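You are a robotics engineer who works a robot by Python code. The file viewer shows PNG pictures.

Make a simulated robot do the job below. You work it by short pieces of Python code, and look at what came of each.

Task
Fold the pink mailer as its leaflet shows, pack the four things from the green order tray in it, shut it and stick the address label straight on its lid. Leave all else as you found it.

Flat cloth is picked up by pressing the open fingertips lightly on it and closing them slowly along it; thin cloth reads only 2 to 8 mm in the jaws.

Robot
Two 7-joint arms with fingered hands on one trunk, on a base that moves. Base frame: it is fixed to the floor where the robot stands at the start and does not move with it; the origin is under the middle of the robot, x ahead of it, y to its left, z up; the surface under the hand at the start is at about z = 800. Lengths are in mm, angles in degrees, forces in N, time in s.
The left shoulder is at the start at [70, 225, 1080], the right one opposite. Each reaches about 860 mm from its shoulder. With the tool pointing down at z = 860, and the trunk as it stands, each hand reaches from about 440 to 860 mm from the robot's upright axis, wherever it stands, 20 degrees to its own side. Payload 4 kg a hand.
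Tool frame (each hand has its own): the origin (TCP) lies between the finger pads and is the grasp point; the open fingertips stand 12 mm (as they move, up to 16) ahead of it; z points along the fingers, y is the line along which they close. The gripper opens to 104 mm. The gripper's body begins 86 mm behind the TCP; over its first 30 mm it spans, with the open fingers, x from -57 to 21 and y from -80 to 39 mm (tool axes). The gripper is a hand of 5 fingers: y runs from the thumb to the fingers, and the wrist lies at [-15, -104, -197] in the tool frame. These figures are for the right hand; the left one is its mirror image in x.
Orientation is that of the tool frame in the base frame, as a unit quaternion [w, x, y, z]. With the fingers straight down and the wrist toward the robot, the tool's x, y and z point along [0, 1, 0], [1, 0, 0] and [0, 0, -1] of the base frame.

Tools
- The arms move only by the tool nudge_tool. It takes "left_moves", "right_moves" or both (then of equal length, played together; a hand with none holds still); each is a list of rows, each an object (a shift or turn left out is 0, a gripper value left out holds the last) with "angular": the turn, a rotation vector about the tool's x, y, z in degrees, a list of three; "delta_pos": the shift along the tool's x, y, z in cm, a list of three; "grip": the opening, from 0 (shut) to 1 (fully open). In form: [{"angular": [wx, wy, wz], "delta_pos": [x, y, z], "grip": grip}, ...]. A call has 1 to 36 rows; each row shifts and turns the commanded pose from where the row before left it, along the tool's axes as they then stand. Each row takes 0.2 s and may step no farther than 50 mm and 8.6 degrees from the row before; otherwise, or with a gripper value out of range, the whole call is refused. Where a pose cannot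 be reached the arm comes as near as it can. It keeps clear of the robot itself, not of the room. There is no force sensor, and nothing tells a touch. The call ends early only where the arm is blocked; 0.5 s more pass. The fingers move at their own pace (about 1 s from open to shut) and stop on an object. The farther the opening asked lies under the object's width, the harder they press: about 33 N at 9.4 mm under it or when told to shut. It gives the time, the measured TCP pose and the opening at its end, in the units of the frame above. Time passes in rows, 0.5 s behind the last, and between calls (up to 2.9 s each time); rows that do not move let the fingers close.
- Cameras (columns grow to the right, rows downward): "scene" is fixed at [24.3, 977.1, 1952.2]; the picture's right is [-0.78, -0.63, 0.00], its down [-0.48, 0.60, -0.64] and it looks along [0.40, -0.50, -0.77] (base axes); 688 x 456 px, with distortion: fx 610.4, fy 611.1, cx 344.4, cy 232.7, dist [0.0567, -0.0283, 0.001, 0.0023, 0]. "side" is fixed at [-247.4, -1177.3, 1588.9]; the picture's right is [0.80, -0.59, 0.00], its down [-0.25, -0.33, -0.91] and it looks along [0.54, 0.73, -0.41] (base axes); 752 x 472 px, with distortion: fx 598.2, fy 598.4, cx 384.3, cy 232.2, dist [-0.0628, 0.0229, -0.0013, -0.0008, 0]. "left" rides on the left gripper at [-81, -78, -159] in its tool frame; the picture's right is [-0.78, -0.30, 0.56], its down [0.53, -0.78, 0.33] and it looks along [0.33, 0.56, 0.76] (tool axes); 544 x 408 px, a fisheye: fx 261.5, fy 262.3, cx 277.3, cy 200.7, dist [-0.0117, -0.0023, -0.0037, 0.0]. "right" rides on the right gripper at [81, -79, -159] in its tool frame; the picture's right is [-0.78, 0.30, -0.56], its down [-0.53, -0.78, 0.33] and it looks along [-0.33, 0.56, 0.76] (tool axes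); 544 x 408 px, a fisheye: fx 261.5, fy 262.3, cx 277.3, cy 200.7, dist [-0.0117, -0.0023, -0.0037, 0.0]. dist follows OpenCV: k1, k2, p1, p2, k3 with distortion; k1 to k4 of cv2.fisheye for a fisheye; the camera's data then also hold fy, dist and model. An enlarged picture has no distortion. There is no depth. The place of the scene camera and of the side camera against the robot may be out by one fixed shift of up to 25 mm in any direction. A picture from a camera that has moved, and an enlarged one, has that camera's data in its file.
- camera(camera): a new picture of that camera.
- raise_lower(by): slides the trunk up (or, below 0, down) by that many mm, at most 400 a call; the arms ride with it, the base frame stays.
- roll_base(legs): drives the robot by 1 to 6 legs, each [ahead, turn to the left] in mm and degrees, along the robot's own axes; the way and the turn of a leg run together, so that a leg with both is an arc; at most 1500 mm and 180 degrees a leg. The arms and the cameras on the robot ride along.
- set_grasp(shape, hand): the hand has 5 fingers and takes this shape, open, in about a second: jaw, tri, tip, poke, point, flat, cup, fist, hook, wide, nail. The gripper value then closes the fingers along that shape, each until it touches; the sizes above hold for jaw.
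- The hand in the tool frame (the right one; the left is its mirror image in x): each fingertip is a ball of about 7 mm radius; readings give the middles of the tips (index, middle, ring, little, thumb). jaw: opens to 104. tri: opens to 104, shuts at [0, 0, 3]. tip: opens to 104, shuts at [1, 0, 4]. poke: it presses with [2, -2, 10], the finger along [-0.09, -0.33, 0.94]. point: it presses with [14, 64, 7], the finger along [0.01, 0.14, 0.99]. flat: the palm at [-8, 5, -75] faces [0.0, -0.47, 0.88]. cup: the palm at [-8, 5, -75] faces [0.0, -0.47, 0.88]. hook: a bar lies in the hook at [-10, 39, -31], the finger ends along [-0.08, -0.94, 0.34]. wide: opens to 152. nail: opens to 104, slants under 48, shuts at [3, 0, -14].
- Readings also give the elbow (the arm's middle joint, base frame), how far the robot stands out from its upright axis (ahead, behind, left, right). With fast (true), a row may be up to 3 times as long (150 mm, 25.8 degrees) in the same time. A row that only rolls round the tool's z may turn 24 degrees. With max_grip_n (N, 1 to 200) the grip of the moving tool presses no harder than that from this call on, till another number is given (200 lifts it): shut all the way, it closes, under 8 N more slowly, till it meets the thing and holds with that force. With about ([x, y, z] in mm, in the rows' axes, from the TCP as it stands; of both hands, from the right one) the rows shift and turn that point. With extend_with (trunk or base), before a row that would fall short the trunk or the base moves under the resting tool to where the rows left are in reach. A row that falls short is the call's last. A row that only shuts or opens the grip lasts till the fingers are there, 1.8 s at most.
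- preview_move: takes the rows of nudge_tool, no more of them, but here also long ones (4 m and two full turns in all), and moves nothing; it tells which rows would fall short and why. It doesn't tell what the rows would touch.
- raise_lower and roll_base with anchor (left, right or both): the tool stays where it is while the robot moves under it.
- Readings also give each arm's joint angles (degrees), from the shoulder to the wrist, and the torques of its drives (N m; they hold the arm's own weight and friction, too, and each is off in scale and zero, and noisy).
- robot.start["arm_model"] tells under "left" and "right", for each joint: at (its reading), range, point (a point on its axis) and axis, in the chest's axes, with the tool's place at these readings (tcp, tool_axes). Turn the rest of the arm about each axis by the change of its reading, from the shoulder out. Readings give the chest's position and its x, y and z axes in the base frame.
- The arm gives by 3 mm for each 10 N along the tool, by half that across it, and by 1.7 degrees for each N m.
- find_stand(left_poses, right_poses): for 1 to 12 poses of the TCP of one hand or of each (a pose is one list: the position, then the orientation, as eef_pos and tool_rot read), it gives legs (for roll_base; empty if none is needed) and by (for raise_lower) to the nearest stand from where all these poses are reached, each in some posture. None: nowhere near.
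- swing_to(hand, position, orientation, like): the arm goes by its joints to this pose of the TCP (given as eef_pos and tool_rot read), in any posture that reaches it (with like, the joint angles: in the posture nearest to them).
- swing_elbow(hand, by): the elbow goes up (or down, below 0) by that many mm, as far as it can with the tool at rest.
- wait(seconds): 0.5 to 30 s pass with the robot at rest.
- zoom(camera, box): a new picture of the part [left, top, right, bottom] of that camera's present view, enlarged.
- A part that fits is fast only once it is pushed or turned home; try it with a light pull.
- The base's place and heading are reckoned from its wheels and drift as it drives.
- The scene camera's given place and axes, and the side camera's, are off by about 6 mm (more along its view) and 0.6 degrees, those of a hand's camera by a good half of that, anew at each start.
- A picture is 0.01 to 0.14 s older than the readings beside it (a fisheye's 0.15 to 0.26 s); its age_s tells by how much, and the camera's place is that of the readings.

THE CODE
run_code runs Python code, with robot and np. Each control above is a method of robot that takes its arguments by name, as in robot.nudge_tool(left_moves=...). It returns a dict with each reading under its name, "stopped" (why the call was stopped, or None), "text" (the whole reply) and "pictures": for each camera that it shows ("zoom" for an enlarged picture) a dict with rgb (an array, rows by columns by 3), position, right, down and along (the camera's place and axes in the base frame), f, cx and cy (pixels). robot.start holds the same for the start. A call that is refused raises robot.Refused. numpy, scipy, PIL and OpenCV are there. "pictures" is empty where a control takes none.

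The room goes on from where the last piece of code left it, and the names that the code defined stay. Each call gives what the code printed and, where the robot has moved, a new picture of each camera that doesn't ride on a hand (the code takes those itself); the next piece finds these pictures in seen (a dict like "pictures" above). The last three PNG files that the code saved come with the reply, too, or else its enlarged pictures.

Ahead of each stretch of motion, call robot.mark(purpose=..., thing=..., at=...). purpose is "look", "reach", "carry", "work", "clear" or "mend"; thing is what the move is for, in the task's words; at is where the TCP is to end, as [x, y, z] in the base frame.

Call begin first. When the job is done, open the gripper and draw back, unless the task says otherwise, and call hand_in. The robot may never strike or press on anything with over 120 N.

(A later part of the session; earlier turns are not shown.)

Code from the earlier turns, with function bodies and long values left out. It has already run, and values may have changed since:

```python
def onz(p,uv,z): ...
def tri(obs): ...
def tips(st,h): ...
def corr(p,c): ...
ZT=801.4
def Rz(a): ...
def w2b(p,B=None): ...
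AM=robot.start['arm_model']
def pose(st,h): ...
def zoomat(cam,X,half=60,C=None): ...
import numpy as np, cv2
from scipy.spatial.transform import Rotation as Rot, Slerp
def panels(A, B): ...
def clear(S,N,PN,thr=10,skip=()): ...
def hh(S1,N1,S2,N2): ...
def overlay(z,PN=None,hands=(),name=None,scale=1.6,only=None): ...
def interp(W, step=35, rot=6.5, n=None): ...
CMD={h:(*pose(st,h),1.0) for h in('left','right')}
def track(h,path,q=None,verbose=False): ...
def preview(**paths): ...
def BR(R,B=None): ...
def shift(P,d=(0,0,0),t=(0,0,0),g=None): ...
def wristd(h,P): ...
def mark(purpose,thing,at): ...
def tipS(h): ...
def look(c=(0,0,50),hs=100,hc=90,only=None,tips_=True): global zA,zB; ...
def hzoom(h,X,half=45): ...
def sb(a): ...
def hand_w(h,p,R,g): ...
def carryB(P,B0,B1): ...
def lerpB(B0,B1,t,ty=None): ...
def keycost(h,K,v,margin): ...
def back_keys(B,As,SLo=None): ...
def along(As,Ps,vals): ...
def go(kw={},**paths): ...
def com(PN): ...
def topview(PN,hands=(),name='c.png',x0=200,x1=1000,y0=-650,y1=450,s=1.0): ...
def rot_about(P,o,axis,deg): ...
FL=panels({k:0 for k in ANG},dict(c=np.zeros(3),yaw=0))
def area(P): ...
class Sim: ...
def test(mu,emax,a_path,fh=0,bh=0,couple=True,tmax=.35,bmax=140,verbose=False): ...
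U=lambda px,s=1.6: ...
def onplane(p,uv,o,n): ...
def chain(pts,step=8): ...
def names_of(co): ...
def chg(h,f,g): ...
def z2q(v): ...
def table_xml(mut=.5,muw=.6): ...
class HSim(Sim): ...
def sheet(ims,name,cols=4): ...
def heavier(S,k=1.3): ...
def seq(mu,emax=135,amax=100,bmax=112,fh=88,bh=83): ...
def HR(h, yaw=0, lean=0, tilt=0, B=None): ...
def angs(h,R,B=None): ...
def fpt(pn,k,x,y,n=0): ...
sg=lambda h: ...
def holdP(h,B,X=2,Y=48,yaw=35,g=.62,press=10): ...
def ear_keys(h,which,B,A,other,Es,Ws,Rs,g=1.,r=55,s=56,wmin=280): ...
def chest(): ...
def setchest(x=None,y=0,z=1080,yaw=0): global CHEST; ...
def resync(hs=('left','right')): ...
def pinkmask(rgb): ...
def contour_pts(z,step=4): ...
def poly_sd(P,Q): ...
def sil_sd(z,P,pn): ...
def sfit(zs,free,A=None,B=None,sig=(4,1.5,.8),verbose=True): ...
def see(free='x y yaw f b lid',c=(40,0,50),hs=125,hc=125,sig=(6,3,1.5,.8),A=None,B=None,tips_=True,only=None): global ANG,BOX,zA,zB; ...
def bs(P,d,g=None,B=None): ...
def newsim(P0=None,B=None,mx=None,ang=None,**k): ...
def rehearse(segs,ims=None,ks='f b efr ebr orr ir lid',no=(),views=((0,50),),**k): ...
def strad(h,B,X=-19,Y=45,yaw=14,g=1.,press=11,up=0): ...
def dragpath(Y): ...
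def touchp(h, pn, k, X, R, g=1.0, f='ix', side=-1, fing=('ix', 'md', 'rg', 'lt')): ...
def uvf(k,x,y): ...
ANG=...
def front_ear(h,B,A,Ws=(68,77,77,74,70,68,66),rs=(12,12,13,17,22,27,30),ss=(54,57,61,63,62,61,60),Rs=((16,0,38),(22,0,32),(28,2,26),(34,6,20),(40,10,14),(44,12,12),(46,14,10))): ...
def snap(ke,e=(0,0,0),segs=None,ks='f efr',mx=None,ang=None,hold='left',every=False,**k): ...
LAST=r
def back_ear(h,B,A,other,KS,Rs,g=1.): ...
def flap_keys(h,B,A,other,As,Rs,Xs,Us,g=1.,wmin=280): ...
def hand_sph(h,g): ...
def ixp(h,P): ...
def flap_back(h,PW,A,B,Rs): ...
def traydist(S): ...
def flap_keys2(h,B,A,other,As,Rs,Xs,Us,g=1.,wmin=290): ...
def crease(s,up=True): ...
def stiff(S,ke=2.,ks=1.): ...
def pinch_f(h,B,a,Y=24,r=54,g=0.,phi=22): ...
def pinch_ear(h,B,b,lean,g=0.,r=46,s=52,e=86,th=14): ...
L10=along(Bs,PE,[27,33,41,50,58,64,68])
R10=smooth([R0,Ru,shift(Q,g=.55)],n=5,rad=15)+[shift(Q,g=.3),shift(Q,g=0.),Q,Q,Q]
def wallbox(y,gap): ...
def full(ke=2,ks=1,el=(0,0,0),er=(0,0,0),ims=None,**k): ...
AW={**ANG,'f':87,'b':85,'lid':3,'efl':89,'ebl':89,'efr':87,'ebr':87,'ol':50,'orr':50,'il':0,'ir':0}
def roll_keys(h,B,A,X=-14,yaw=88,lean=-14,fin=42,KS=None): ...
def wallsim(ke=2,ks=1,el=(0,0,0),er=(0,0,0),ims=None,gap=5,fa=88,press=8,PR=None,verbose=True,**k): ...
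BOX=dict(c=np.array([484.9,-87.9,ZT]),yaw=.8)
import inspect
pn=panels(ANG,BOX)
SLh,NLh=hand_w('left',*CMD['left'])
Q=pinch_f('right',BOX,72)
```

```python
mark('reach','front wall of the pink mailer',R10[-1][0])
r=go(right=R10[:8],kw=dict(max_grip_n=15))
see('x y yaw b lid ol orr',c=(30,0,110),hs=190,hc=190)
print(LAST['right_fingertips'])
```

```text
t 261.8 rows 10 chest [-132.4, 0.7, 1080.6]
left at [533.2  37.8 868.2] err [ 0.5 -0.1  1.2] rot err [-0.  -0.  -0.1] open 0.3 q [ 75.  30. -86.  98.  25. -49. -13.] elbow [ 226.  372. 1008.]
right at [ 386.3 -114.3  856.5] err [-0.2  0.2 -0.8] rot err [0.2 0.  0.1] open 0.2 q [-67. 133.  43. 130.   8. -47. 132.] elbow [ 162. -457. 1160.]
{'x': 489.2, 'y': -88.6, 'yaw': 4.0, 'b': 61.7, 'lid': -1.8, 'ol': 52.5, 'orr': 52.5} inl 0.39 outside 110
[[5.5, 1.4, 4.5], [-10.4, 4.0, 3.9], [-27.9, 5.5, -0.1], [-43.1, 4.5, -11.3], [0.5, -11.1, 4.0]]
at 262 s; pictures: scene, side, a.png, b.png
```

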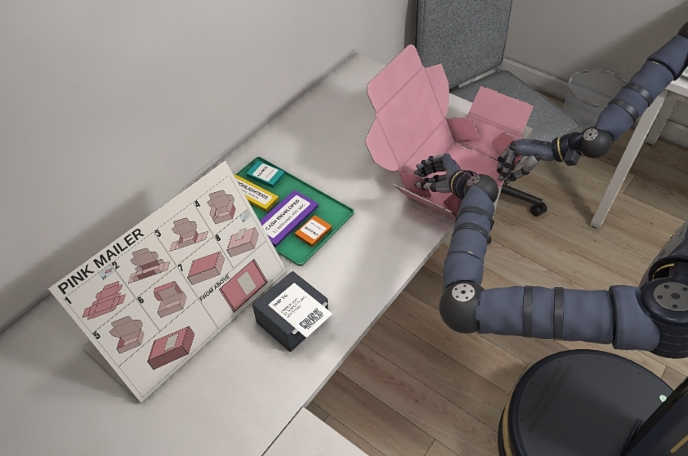

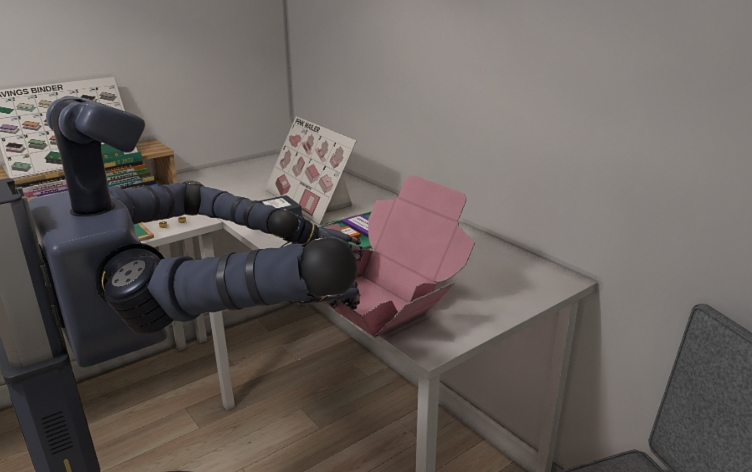

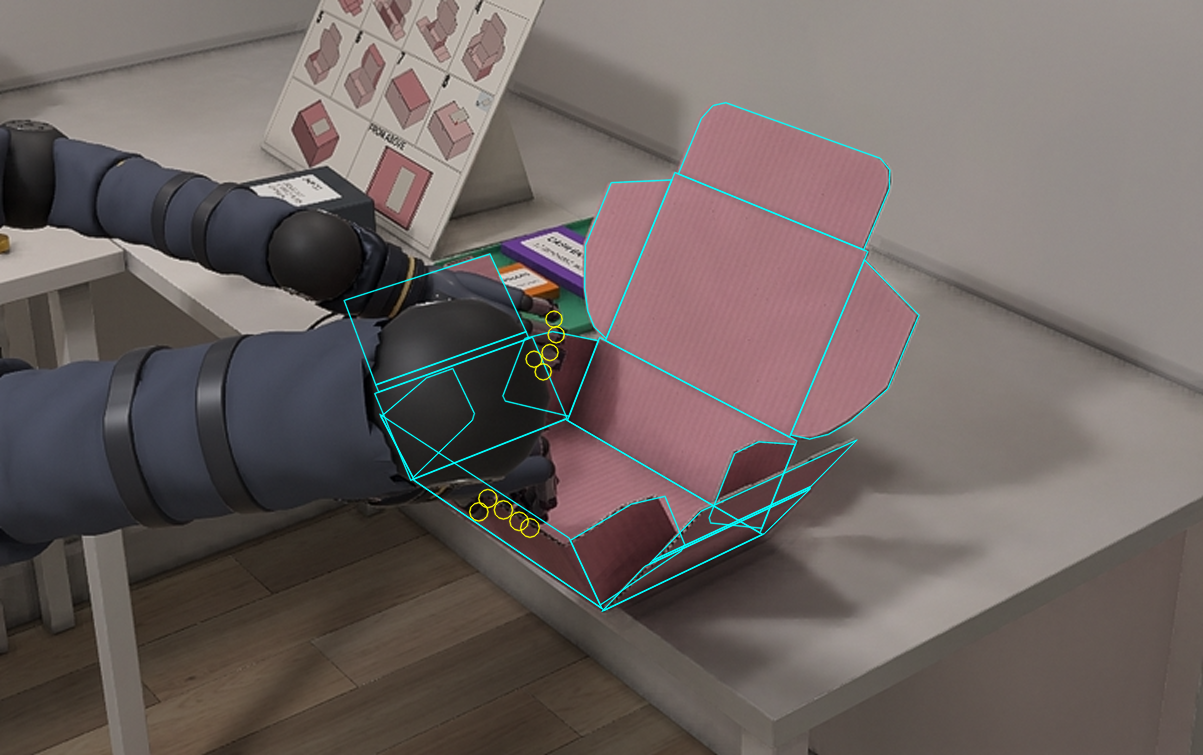

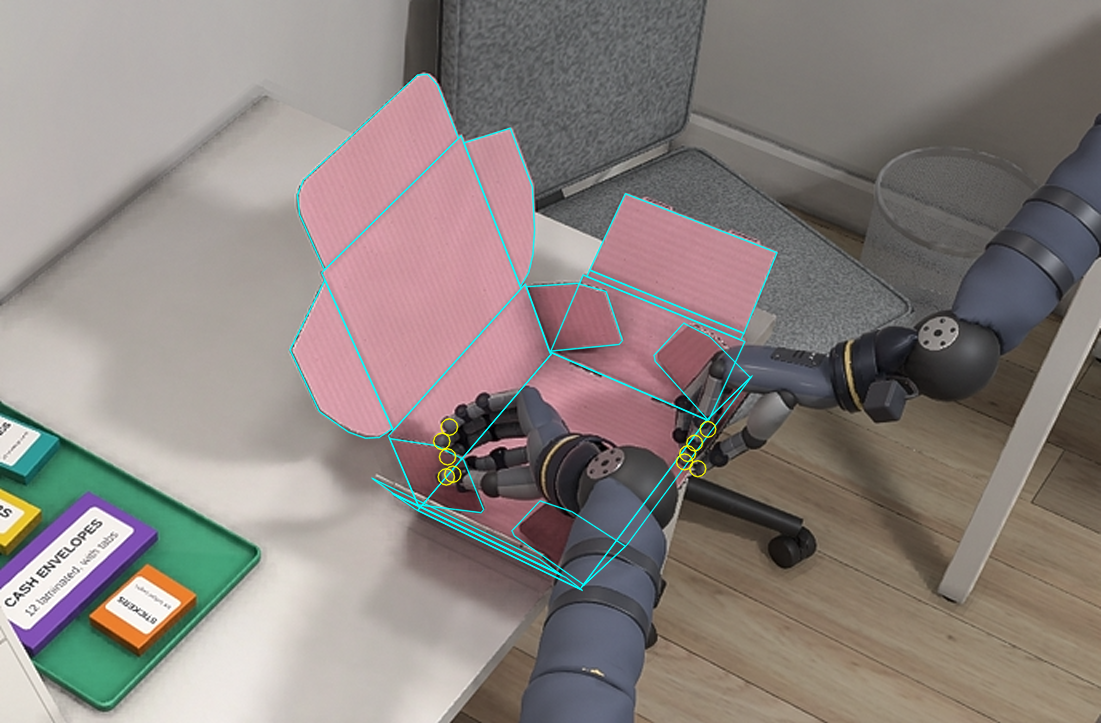

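```python
z=zoomat('scene',CMD['right'][0]+[10,-20,0],90); overlay(z,panels(ANG,BOX),[tipS('right')],'a.png')
z=hzoom('right',CMD['right'][0],70); overlay(z,None,[],'b.png')
z=hzoom('left',CMD['left'][0],70); overlay(z,None,[],'c.png')
print(w2b(tips(LAST,'right')))
```

```text
[[-102.11  -11.81   53.55]
 [ -98.79  -26.96   49.16]
 [ -97.45  -44.77   46.84]
 [-100.83  -62.92   50.91]
 [-113.81  -15.98   48.33]]
at 262 s; pictures: a.png, b.png, c.png
```

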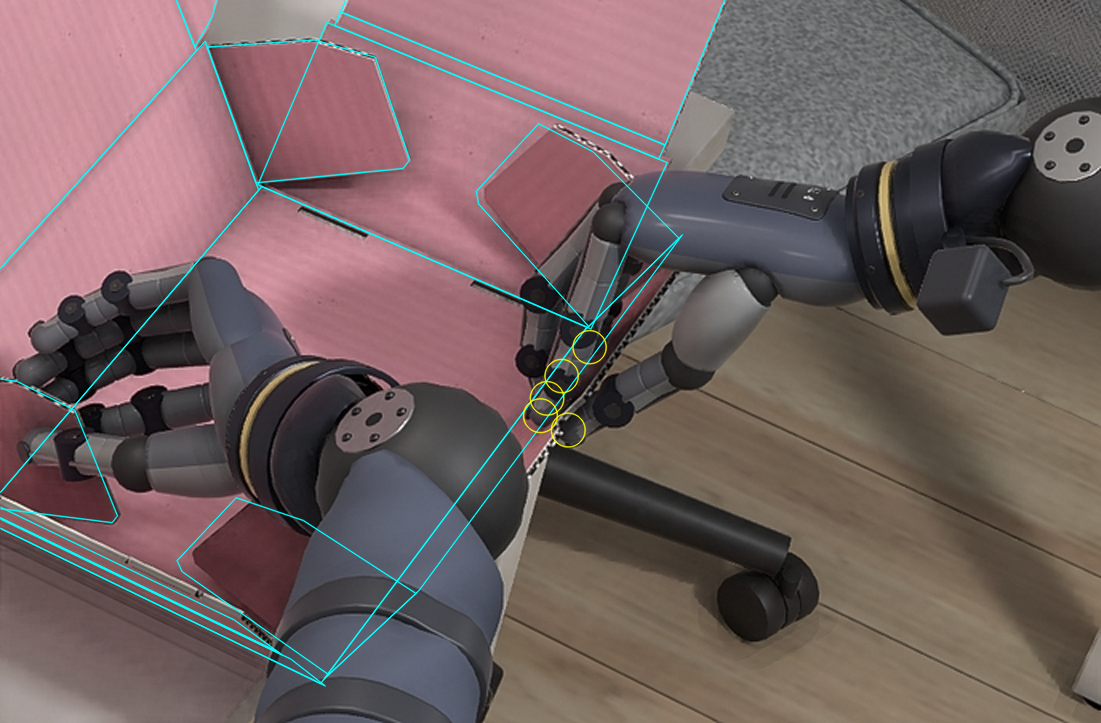

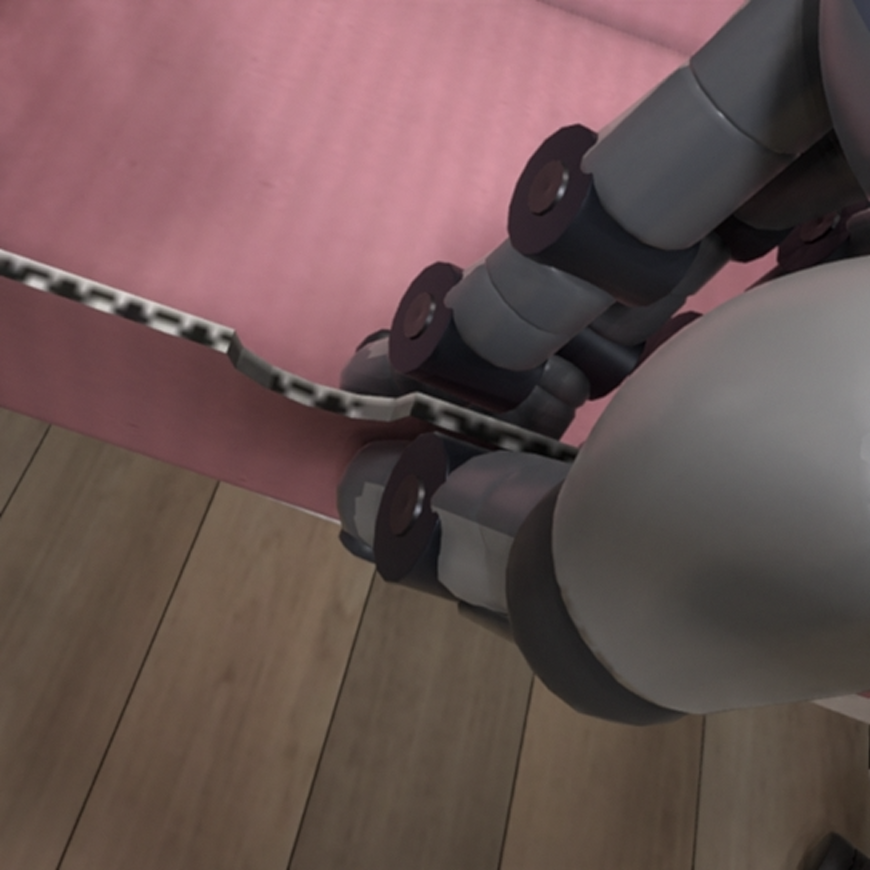

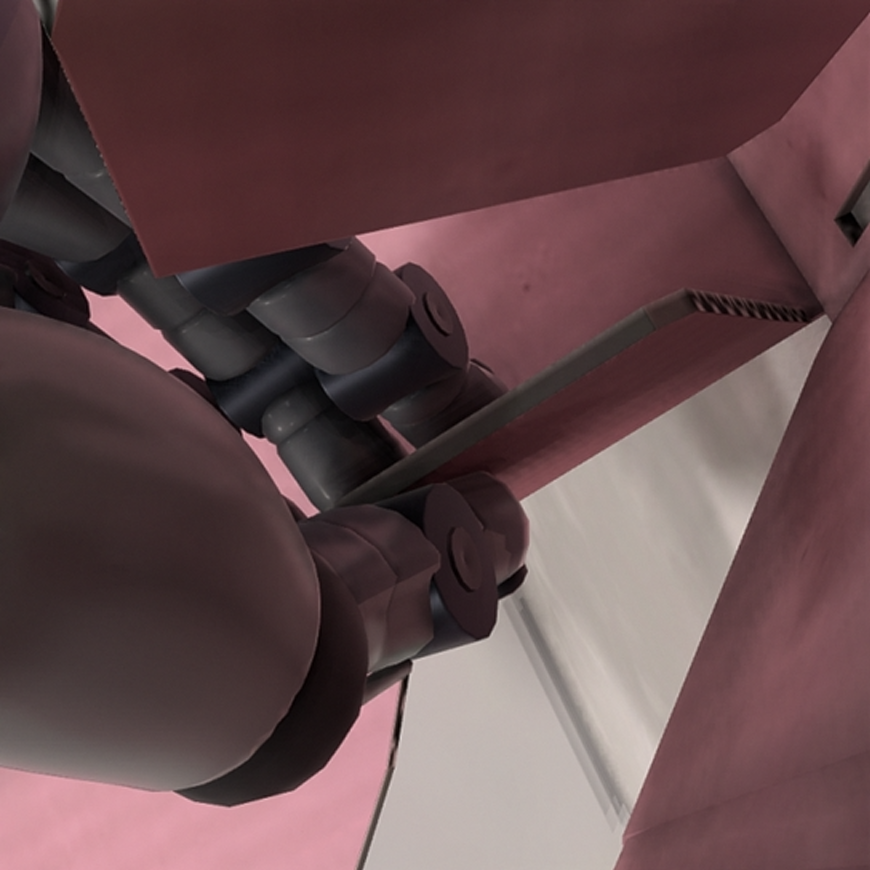

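```python
Sc_=corr(seen['scene'],'scene'); Sd_=corr(seen['side'],'side')
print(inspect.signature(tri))
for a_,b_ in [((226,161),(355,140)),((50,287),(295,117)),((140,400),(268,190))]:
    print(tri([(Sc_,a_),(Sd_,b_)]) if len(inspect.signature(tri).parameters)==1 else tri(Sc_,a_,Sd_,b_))
print(onz(Sc_,(283,264),ZT))
ANG['f']=62
print(BOX,CMD['left'][0],CMD['right'][0])
```

```text
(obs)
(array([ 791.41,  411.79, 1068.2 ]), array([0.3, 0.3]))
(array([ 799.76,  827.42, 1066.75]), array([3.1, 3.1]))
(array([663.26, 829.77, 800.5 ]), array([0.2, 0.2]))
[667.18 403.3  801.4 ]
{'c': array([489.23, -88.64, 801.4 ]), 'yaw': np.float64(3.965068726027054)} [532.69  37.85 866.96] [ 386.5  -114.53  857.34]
at 262 s; pictures: none, as the robot has not moved
```

```python
B2=wallbox(-180,5)
PR,pns=roll_keys('left',B2,AW)
for cx in (225,260,300,330):
    setchest(cx-6,0,1080)
    T=track('left',interp([PR[0]]+PR,n=3),q=[75,30,-86,60,25,-49,-13])[2::3]
    print(cx,[int(wristd('left',P)) for P in PR])
    for t in T[::3]: print('    ',t[0].round(),round(t[1],1),t[3].round())
setchest()
print(np.array(AM['left']['range']).T, np.array(AM['right']['range']).T)
for P in PR: print(w2b(P[0],B2).round(),angs('left',P[1],B2),P[2])
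```

```text
225 [627, 618, 619, 622, 628, 634, 641, 646, 648, 647]
     [ 64.  14. -32.  31. 122. -71. -99.] 0.0 [586. 292. 952.]
     [ 70.   2. -35.  35.  97. -62. -80.] 0.0 [605. 222. 985.]
     [ 83. -11. -49.  11.  91. -62. -82.] 0.0 [ 609.  146. 1053.]
     [ 81.  -7. -63.  22.  89. -63. -71.] 12.5 [ 611.  166. 1039.]
260 [593, 584, 585, 587, 593, 600, 607, 612, 615, 614]
     [ 55.  20. -33.  52. 122. -65. -91.] 0.0 [590. 329. 913.]
     [ 64.   8. -38.  54.  95. -59. -69.] 0.0 [625. 257. 948.]
     [ 73.   2. -54.  45.  85. -61. -61.] 0.0 [644. 218. 996.]
     [ 77.   0. -64.  40.  85. -64. -59.] 0.0 [ 648.  209. 1017.]
300 [555, 545, 545, 548, 554, 562, 569, 574, 577, 576]
     [ 48.  26. -34.  67. 123. -59. -85.] 0.0 [598. 360. 891.]
     [ 59.  13. -41.  70.  93. -55. -60.] 0.0 [649. 288. 925.]
     [ 69.   8. -56.  62.  81. -60. -50.] 0.0 [675. 254. 972.]
     [ 74.   8. -65.  59.  80. -64. -47.] 0.0 [682. 250. 996.]
330 [526, 515, 516, 519, 525, 533, 540, 546, 549, 548]
     [ 44.  30. -34.  77. 123. -55. -82.] 0.0 [606. 382. 881.]
     [ 56.  17. -43.  79.  91. -53. -54.] 0.0 [667. 310. 915.]
     [ 67.  12. -58.  72.  79. -60. -43.] 0.0 [698. 275. 961.]
     [ 72.  11. -66.  70.  77. -64. -40.] 0.0 [707. 272. 986.]
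[[ -66.  -23. -147.    2. -164. -115. -172.]
 [ 170.  147.  147.  144.  164.  115.  172.]] [[ -66.  -23. -147.    2. -164. -115. -172.]
 [ 170.  147.  147.  144.  164.  115.  172.]]
[-26. 251.  87.] [ 88 -14  50] 0.55
[-27. 197. 115.] [ 88 -14  47] 0.55
[-27. 145. 121.] [ 88 -14  42] 0.55
[-27. 125. 116.] [ 88 -14  34] 0.55
[-27. 110. 104.] [ 88 -14  26] 0.55
[-27. 101.  87.] [ 88 -14  19] 0.52
[-27. 100.  70.] [ 88 -14  12] 0.47
[-27. 105.  55.] [ 88 -14   6] 0.38
[-26. 111.  46.] [ 88 -14   2] 0.25
[-26. 122.  45.] [ 88 -14   0] 0.0
at 262 s; pictures: none, as the robot has not moved
```

```python
Bi=dict(c=np.r_[BOX['c'][0]+15,-178.5,ZT],yaw=2.1)
ts=np.linspace(0,1,7)[1:]; ts=ts*ts*(3-2*ts)
L11=[carryB(CMD['left'],BOX,lerpB(BOX,Bi,t)) for t in ts]; R11=[carryB(CMD['right'],BOX,lerpB(BOX,Bi,t)) for t in ts]
rp=preview(left=L11,right=R11)
for h,pth in (('left',L11),('right',R11)):
    t=track(h,pth)[-1]; print(h,t[0].round(),t[1],t[3].round(),t[4].round())
if 'every row is in reach' in rp['text']:
    mark('carry','pink mailer',R11[-1][0])
    r=go(left=L11,right=R11)
    see('x y yaw b lid ol orr',c=(30,0,110),hs=190,hc=190,B=Bi)
```

```text
every row is in reach
left [ 74.  14. -83.  85.  25. -50. -16.] 0.0004188117918546714 [250. 287. 992.] [377.   4. 994.]
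right [-55. 124.  28. 126.   2. -34. 134.] 0.010806250806297992 [ 104. -493. 1177.] [ 245. -286.  994.]
t 263.3 rows 6 chest [-134.1, -0.4, 1079.6]
left at [551.7 -53.8 871.1] err [-0.1 -0.3  4.1] rot err [-0.3 -0.2  0.3] open 0.2 q [ 77.  15. -87.  85.  26. -49. -13.] elbow [ 258.  288. 1006.]
right at [ 400.8 -199.8  858.4] err [0.1 1.2 1.1] rot err [-0.1  0.   0.6] open 0.2 q [-55. 123.  29. 126.   2. -33. 132.] elbow [ 101. -497. 1171.]
{'x': 503.0, 'y': -171.3, 'yaw': 6.2, 'b': 55.2, 'lid': -2.2, 'ol': 52.2, 'orr': 52.2} inl 0.37 outside 110
at 263 s; pictures: scene, side, a.png, b.png
```

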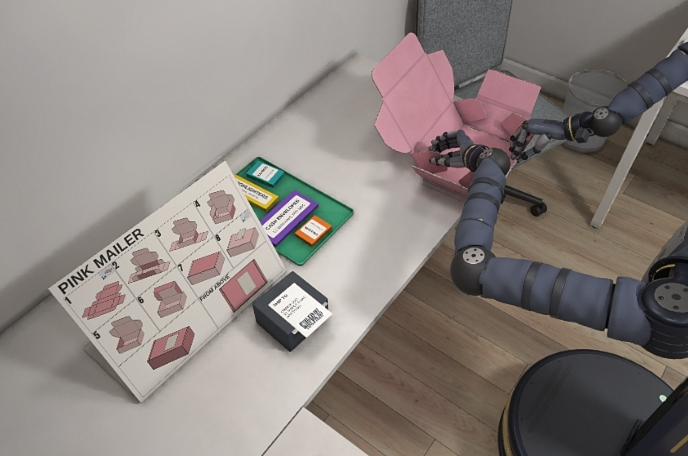

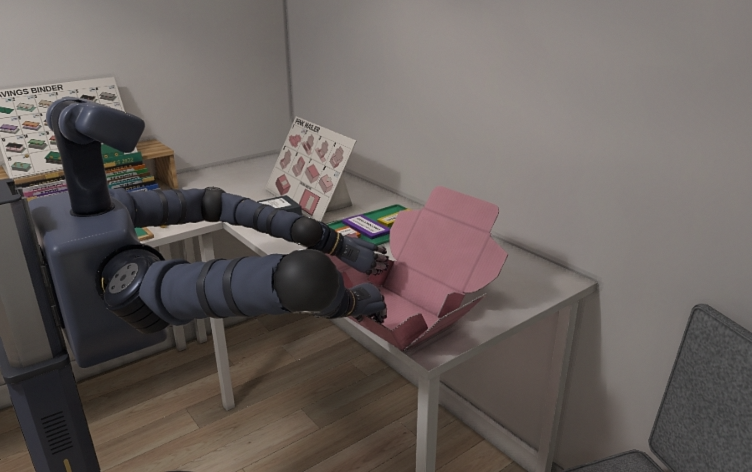

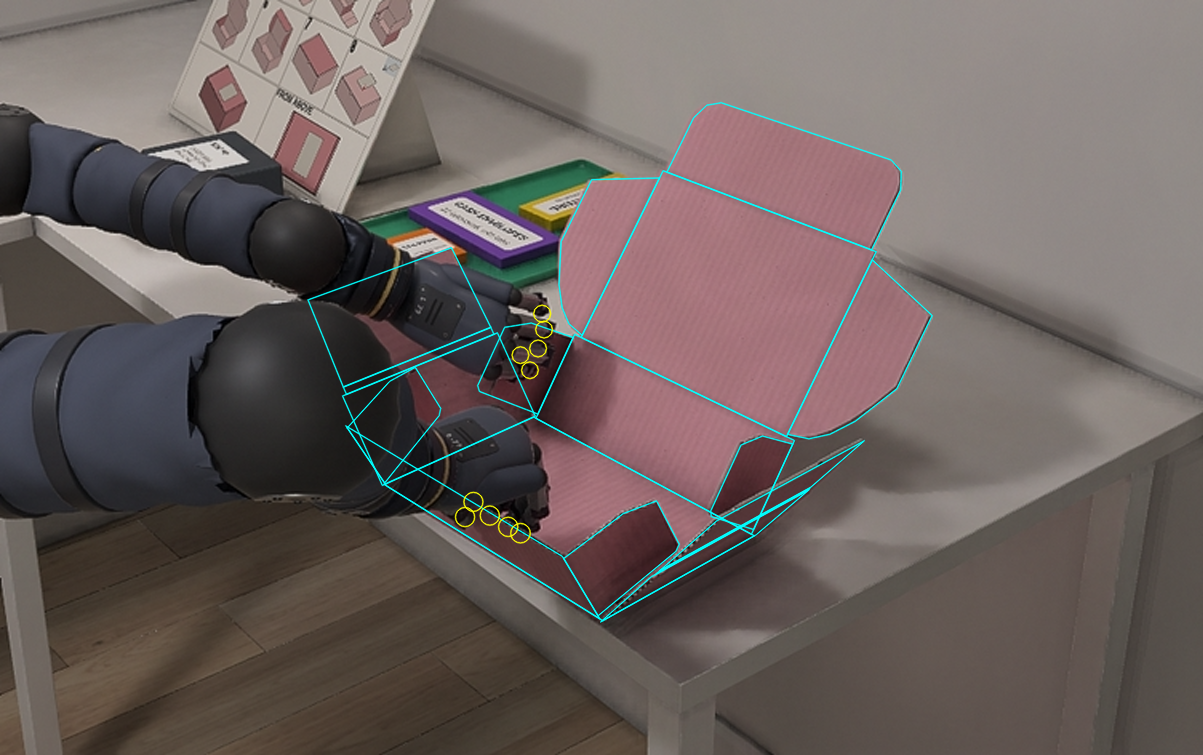

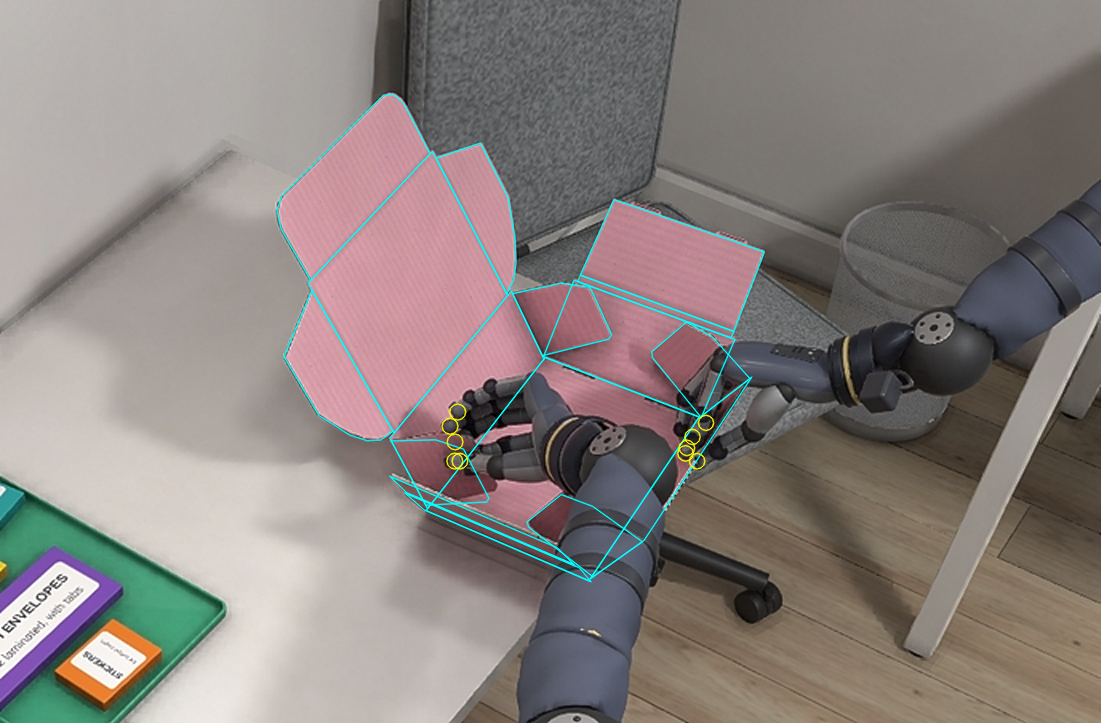

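```python
z=zoomat('scene',CMD['left'][0]+[-20,20,0],60); overlay(z,panels(ANG,BOX),[tipS('left')],'a.png')
z=hzoom('right',CMD['right'][0],70); overlay(z,None,[],'b.png')
z=hzoom('left',CMD['left'][0],90); overlay(z,None,[],'c.png')
print(w2b(tips(LAST,'right'))); print(w2b(tips(LAST,'left'))); print(LAST['left_fingertips'],LAST['right_fingertips'],LAST['left_joint torques'])
```

```text
[[-102.7   -10.83   56.9 ]
 [ -99.43  -25.27   50.46]
 [ -97.68  -43.48   48.59]
 [-102.03  -61.71   53.74]
 [-113.83  -14.26   50.22]]
[[ 62.05 108.89  59.99]
 [ 69.86 107.41  78.14]
 [ 76.62 107.4   93.4 ]
 [ 72.37 105.03 110.32]
 [ 62.18 120.76  69.6 ]]
[[-7.6, 3.9, 5.4], [12.0, 3.8, 2.5], [28.5, 2.5, 0.4], [40.8, 2.4, -12.2], [-0.1, -9.0, 2.2]] [[6.0, 1.1, 2.9], [-9.8, 3.8, 4.8], [-27.5, 6.9, 0.9], [-42.7, 6.4, -11.2], [0.5, -11.1, 4.0]] [12.43, 1.99, 3.79, -1.19, -0.01, 0.29, 0.16]
at 263 s; pictures: a.png, b.png, c.png
```

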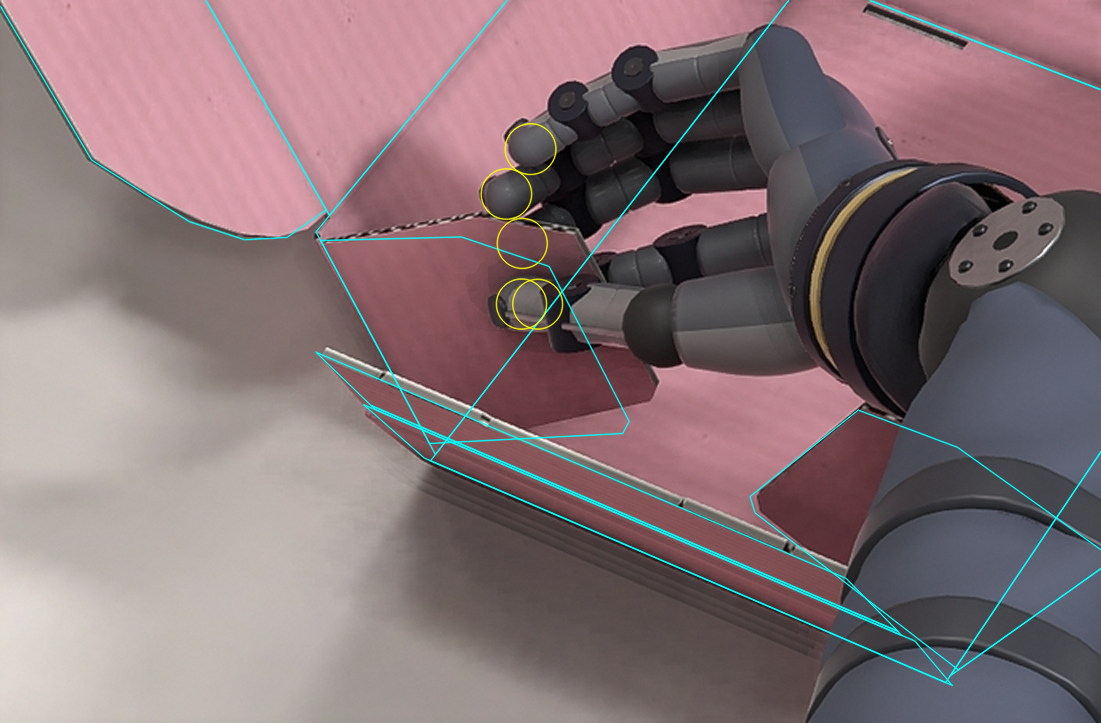

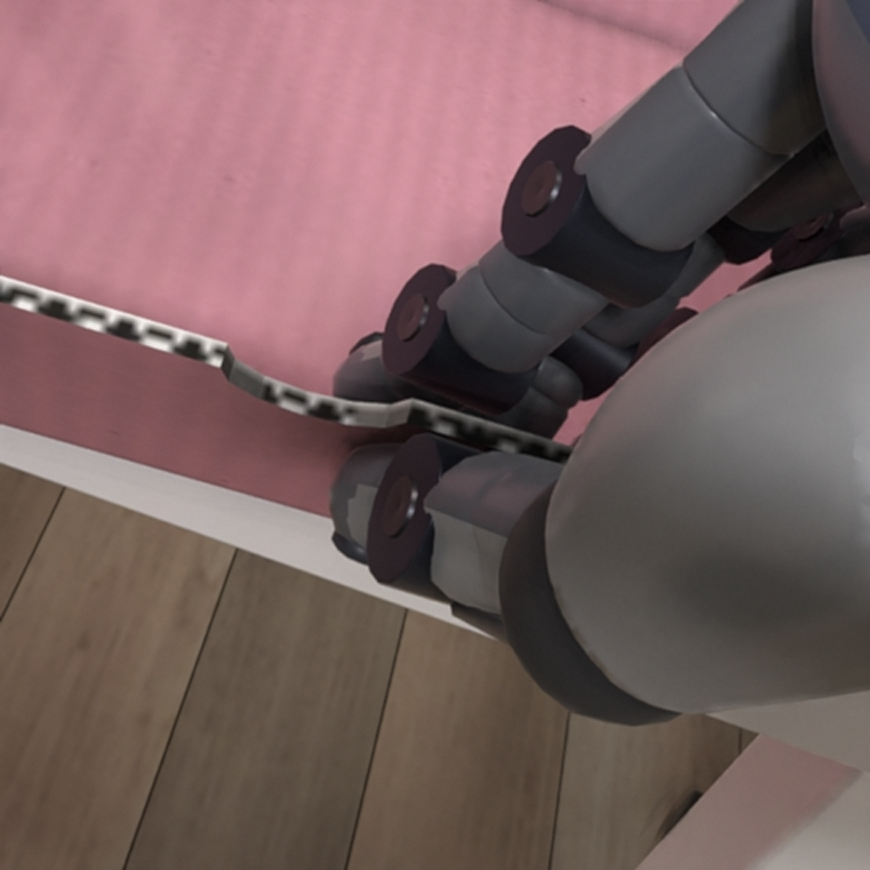

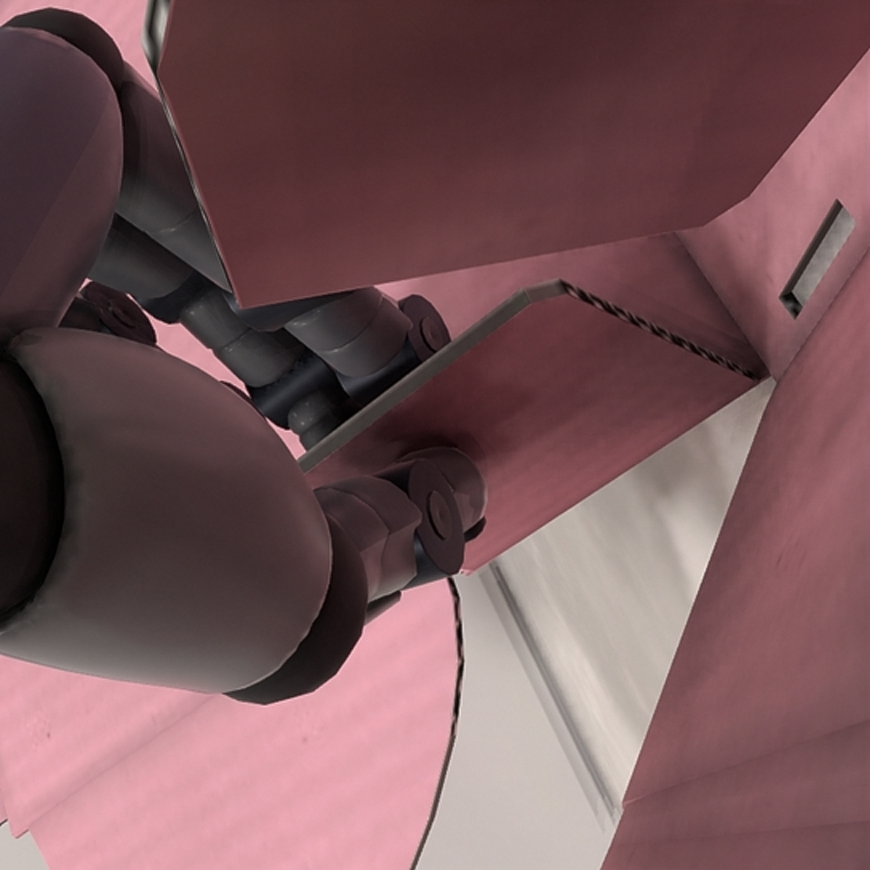

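```python
def topanel(pn,k,X):
    o_,R_,_=pn[k]; o0,R0_,_=FL[k]; return o0+R0_@R_.T@(X-o_)-[0,0,1.5]
def pinchpt(h):
    T=tips(LAST,h); return (T[4]+(T[0]+T[1])/2)/2
XL=pinchpt('left'); XR=pinchpt('right')
for e_ in (85,90,95,100,105): print(e_,topanel(panels({**ANG,'ebl':e_},BOX),'ebl',XL).round(1))
for f_ in (58,60,62,64,66): print(f_,topanel(panels({**ANG,'f':f_},BOX),'f',XR).round(1))
print(w2b(XL),w2b(XR))
```

```text
85 [127.  174.2  12.6]
90 [127.  175.1   8. ]
95 [127.  175.6   3.4]
100 [127.  175.7  -1.2]
105 [127.  175.4  -5.8]
58 [-137.8  -16.2    4.3]
60 [-137.9  -16.2    2.3]
62 [-138.   -16.2    0.3]
64 [-137.9  -16.2   -1.7]
66 [-137.8  -16.2   -3.6]
[ 64.07 114.45  69.33] [-107.45  -16.15   51.95]
at 263 s; pictures: none, as the robot has not moved
```

```python
ANG['ebl']=98.5; ANG['f']=62.3
pL_,RL_=pose(LAST,'left'); pR_,RR_=pose(LAST,'right')
tL=RL_.T@(XL-pL_); tR=RR_.T@(XR-pR_); print(tL,tR)
Bj=dict(c=np.r_[BOX['c'][0]+10,-176,ZT],yaw=2.5); pnj=panels({**ANG,'f':67,'b':64,'ebl':91},Bj)
Rl=CMD['left'][1]; Rr_=Rz(-2.5)@CMD['right'][1]
PLj=(fpt(pnj,'ebl',127,175.6)-Rl@tL,Rl,0.); PRj=(fpt(pnj,'f',-138,-16.2)-Rr_@tR,Rr_,0.)
print(PLj[0]-CMD['left'][0],PRj[0]-CMD['right'][0])
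rp=preview(left=[PLj],right=[PRj])
```

```text
[ 1.05 -2.57  3.08] [-0.7  -4.32  3.92]
[ 6.66 -1.91  0.92] [12.64  3.34  3.07]
every row is in reach
at 263 s; pictures: scene, side
```

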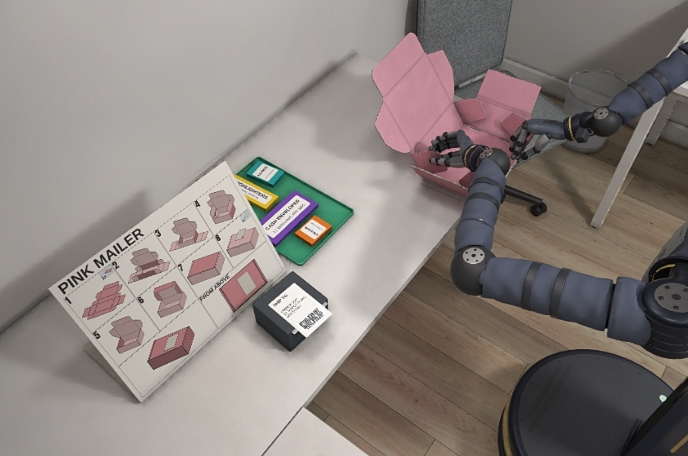

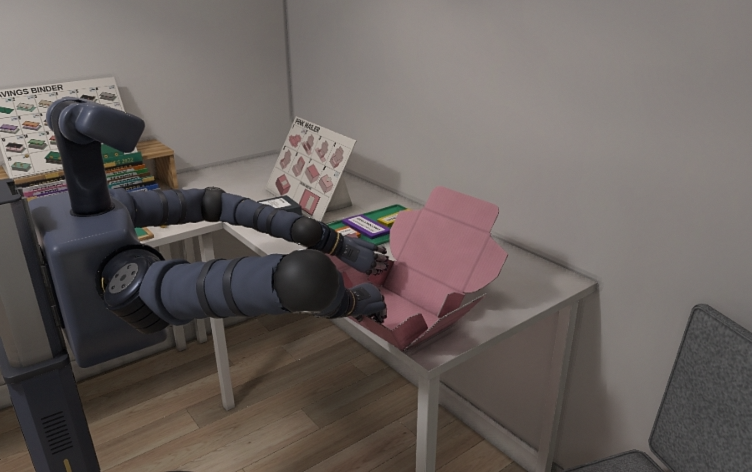

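```python
PLj=shift(PLj,(0,0,2))
mark('carry','pink mailer',PRj[0])
r=go(left=[PLj],right=[PRj])
see('x y yaw b lid ol orr',c=(30,0,110),hs=190,hc=190,B=Bj,A={'b':61,'f':66,'ebl':94})
print(w2b(pinchpt('left')),w2b(pinchpt('right')))
```

```text
t 264.0 rows 1 chest [-133.8, -0.7, 1079.5]
left at [558.6 -54.8 871.3] err [0.2 0.6 1.4] rot err [-0.2  0.1  0.4] open 0.2 q [ 77.  14. -87.  83.  27. -48. -14.] elbow [ 258.  285. 1008.]
right at [ 413.  -197.7  861.4] err [-0.4 -0.   1. ] rot err [-0.2  0.1  0.7] open 0.2 q [-56. 126.  31. 125.   5. -36. 133.] elbow [ 115. -490. 1178.]
{'x': 506.3, 'y': -171.2, 'yaw': 4.8, 'b': 54.5, 'lid': -2.3, 'ol': 54.1, 'orr': 51.9} inl 0.36 outside 102
[ 64.64 114.15  69.42] [-97.98 -17.68  54.8 ]
at 264 s; pictures: scene, side, a.png, b.png
```

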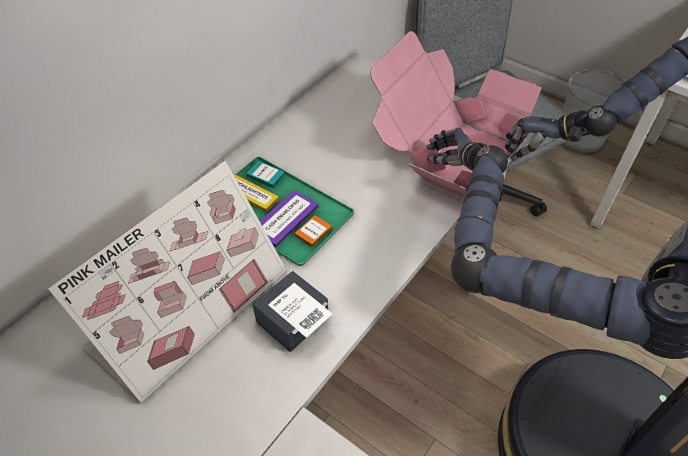

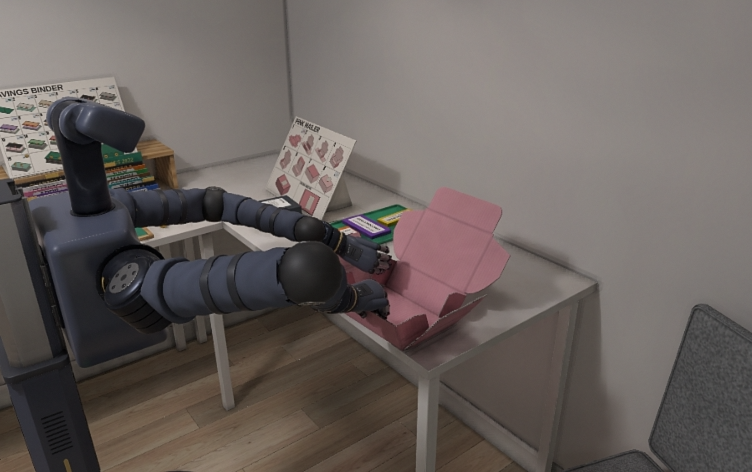

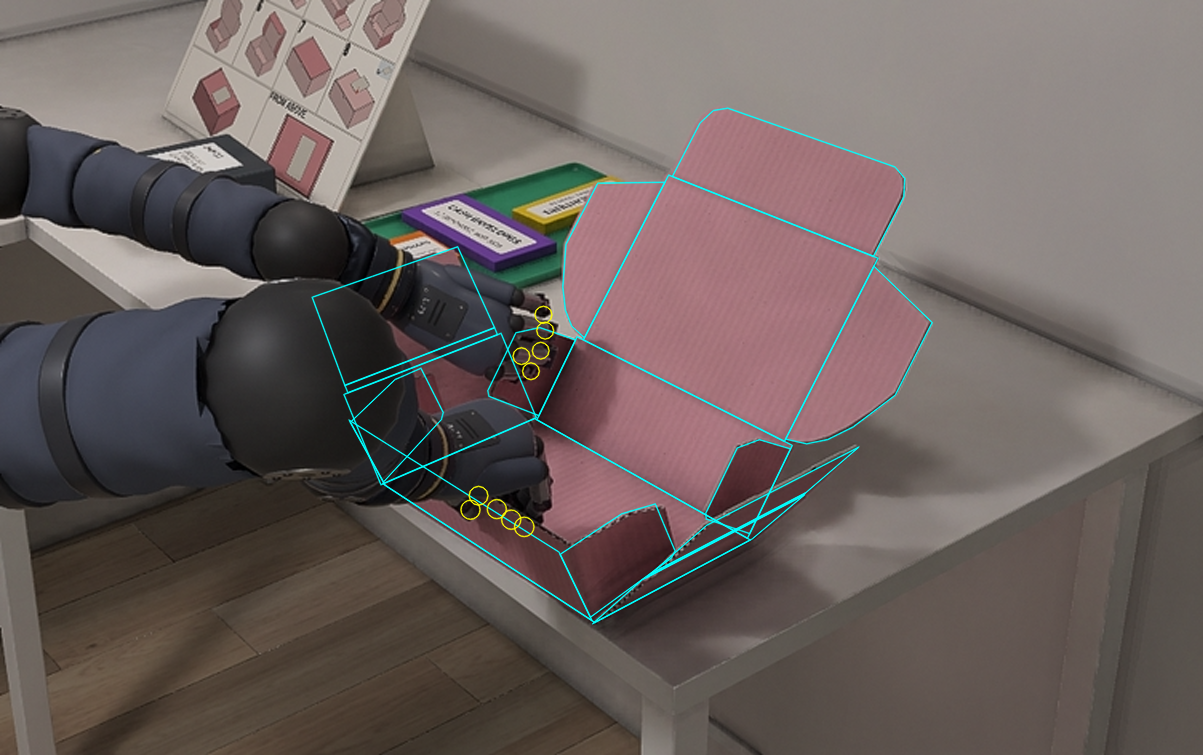

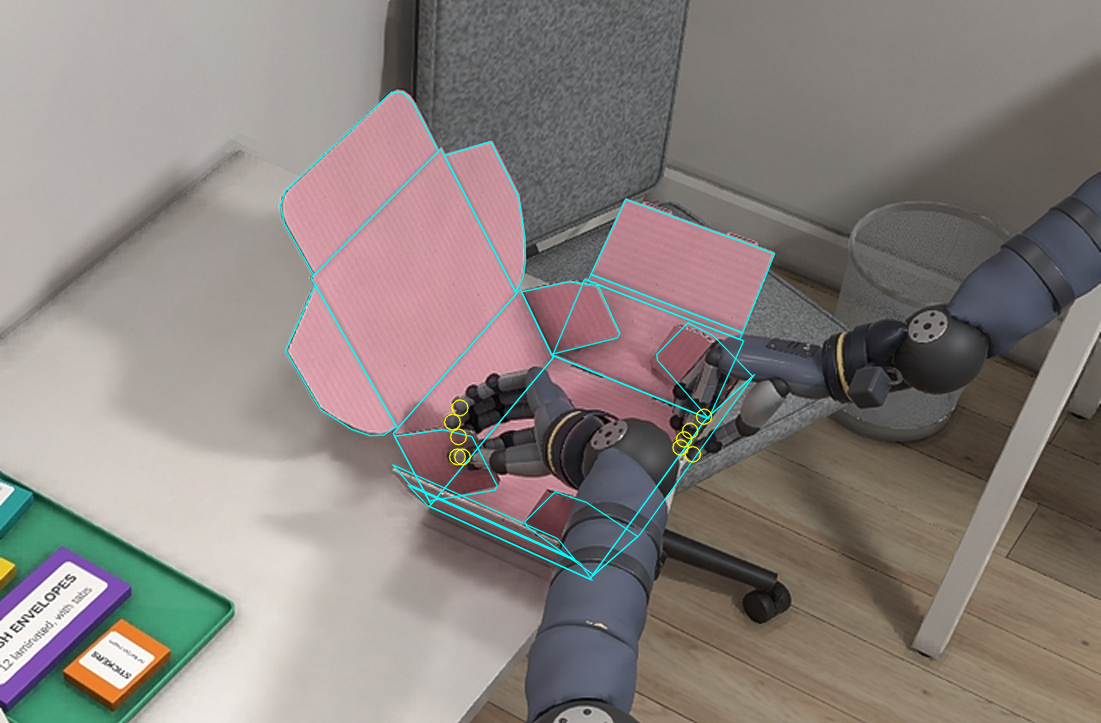

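```python
ANG['f']=72.8
Bk=dict(c=np.r_[BOX['c'][0]+12,-173,ZT],yaw=3.0); pnk=panels({**ANG,'f':86,'b':63,'ebl':94},Bk)
axf=BR(np.eye(3),Bk)[:,1]
Rr2=Rz(-1.)@Rot.from_rotvec(np.radians(13)*axf).as_matrix()@CMD['right'][1]
PLk=(fpt(pnk,'ebl',127,175.6)-Rl@tL+[0,0,1.5],Rl,0.); PRk=(fpt(pnk,'f',-138,-16.2)-Rr2@tR,Rr2,0.)
print(PLk[0]-CMD['left'][0],PRk[0]-CMD['right'][0],angs('right',Rr2,Bk))
R12=interp([CMD['right'],PRk],n=3); L12=interp([CMD['left'],PLk],n=3)
SR_,NR_=hand_w('right',*PRk); SL_,NL_=hand_w('left',*PLk); print(hh(SR_,NR_,SL_,NL_),clear(SR_,NR_,pnk,8),clear(SL_,NL_,pnk,8))
for t in track('right',R12+[shift(PRk,(70,0,-8))]): print(t[0].round(),round(t[1],1),t[3].round(),t[4].round())
rp=preview(left=L12+[L12[-1]]*2,right=R12+interp([PRk,shift(PRk,(70,0,-8))],n=2))
```

```text
[ 5.67  0.71 -0.08] [24.87  3.05  3.63] [-7 21  5]
87(ix-ix) ['f:thT -5'] ['ebl:thT -4']
[-54. 130.  30. 122.  15. -33. 131.] 0.0 [ 123. -473. 1194.] [ 273. -273. 1010.]
[-52. 133.  30. 118.  26. -28. 125.] 0.0 [ 131. -460. 1208.] [ 292. -271. 1022.]
[-51. 137.  29. 114.  40. -24. 117.] 0.0 [ 139. -445. 1222.] [ 312. -268. 1034.]
[-58. 145.  31.  98.  53. -16. 106.] 0.0 [ 177. -409. 1211.] [ 382. -268. 1026.]
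every row is in reach
at 264 s; pictures: scene, side
```

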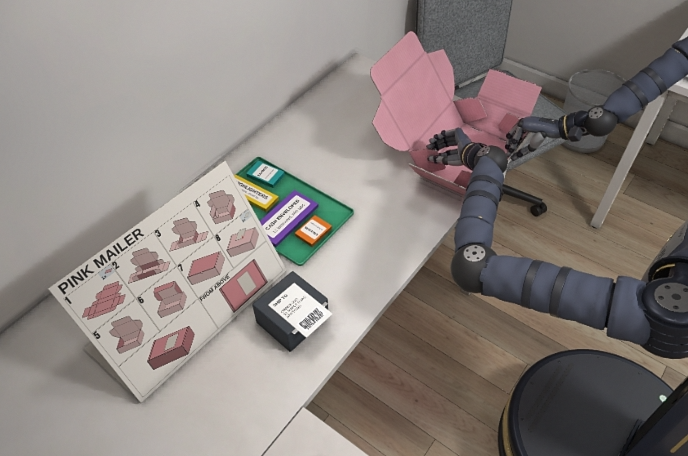

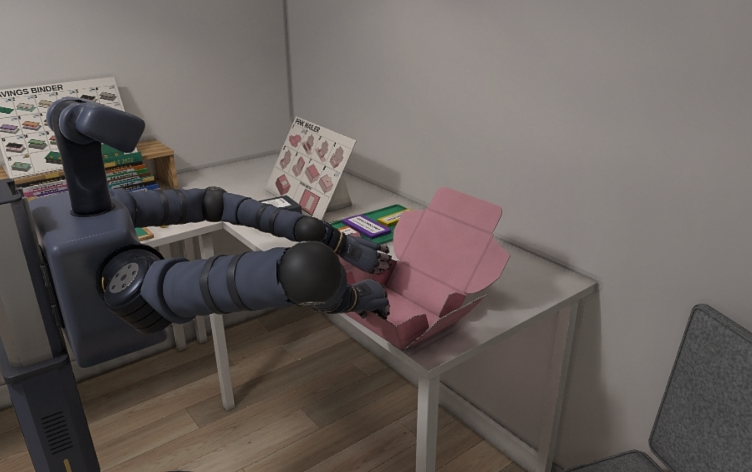

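```python
mark('work','front and back walls of the pink mailer',PRk[0])
r=go(left=L12,right=R12)
see('x y yaw b lid ol orr',c=(30,0,110),hs=190,hc=190,B=Bk,A={'b':61,'f':86,'ebl':94})
print(w2b(pinchpt('left')),w2b(pinchpt('right')))
```

```text
t 265.0 rows 3 chest [-131.5, -0.9, 1080.1]
left at [565.5 -53.9 870.5] err [1.4 0.8 0.7] rot err [-0.2  0.   0.2] open 0.0 q [ 77.  14. -87.  82.  28. -47. -14.] elbow [ 257.  282. 1012.]
right at [ 437.7 -193.4  863.6] err [-0.5  1.2 -0.5] rot err [0.3 0.4 0.8] open 0.2 q [-47. 142.  22. 114.  31. -20. 130.] elbow [ 146. -423. 1246.]
{'x': 517.4, 'y': -171.5, 'yaw': 3.4, 'b': 59.8, 'lid': -2.6, 'ol': 43.9, 'orr': 50.9} inl 0.42 outside 43
[ 57.65 118.61  68.53] [-84.78 -16.1   57.78]
at 265 s; pictures: scene, side, a.png, b.png
```

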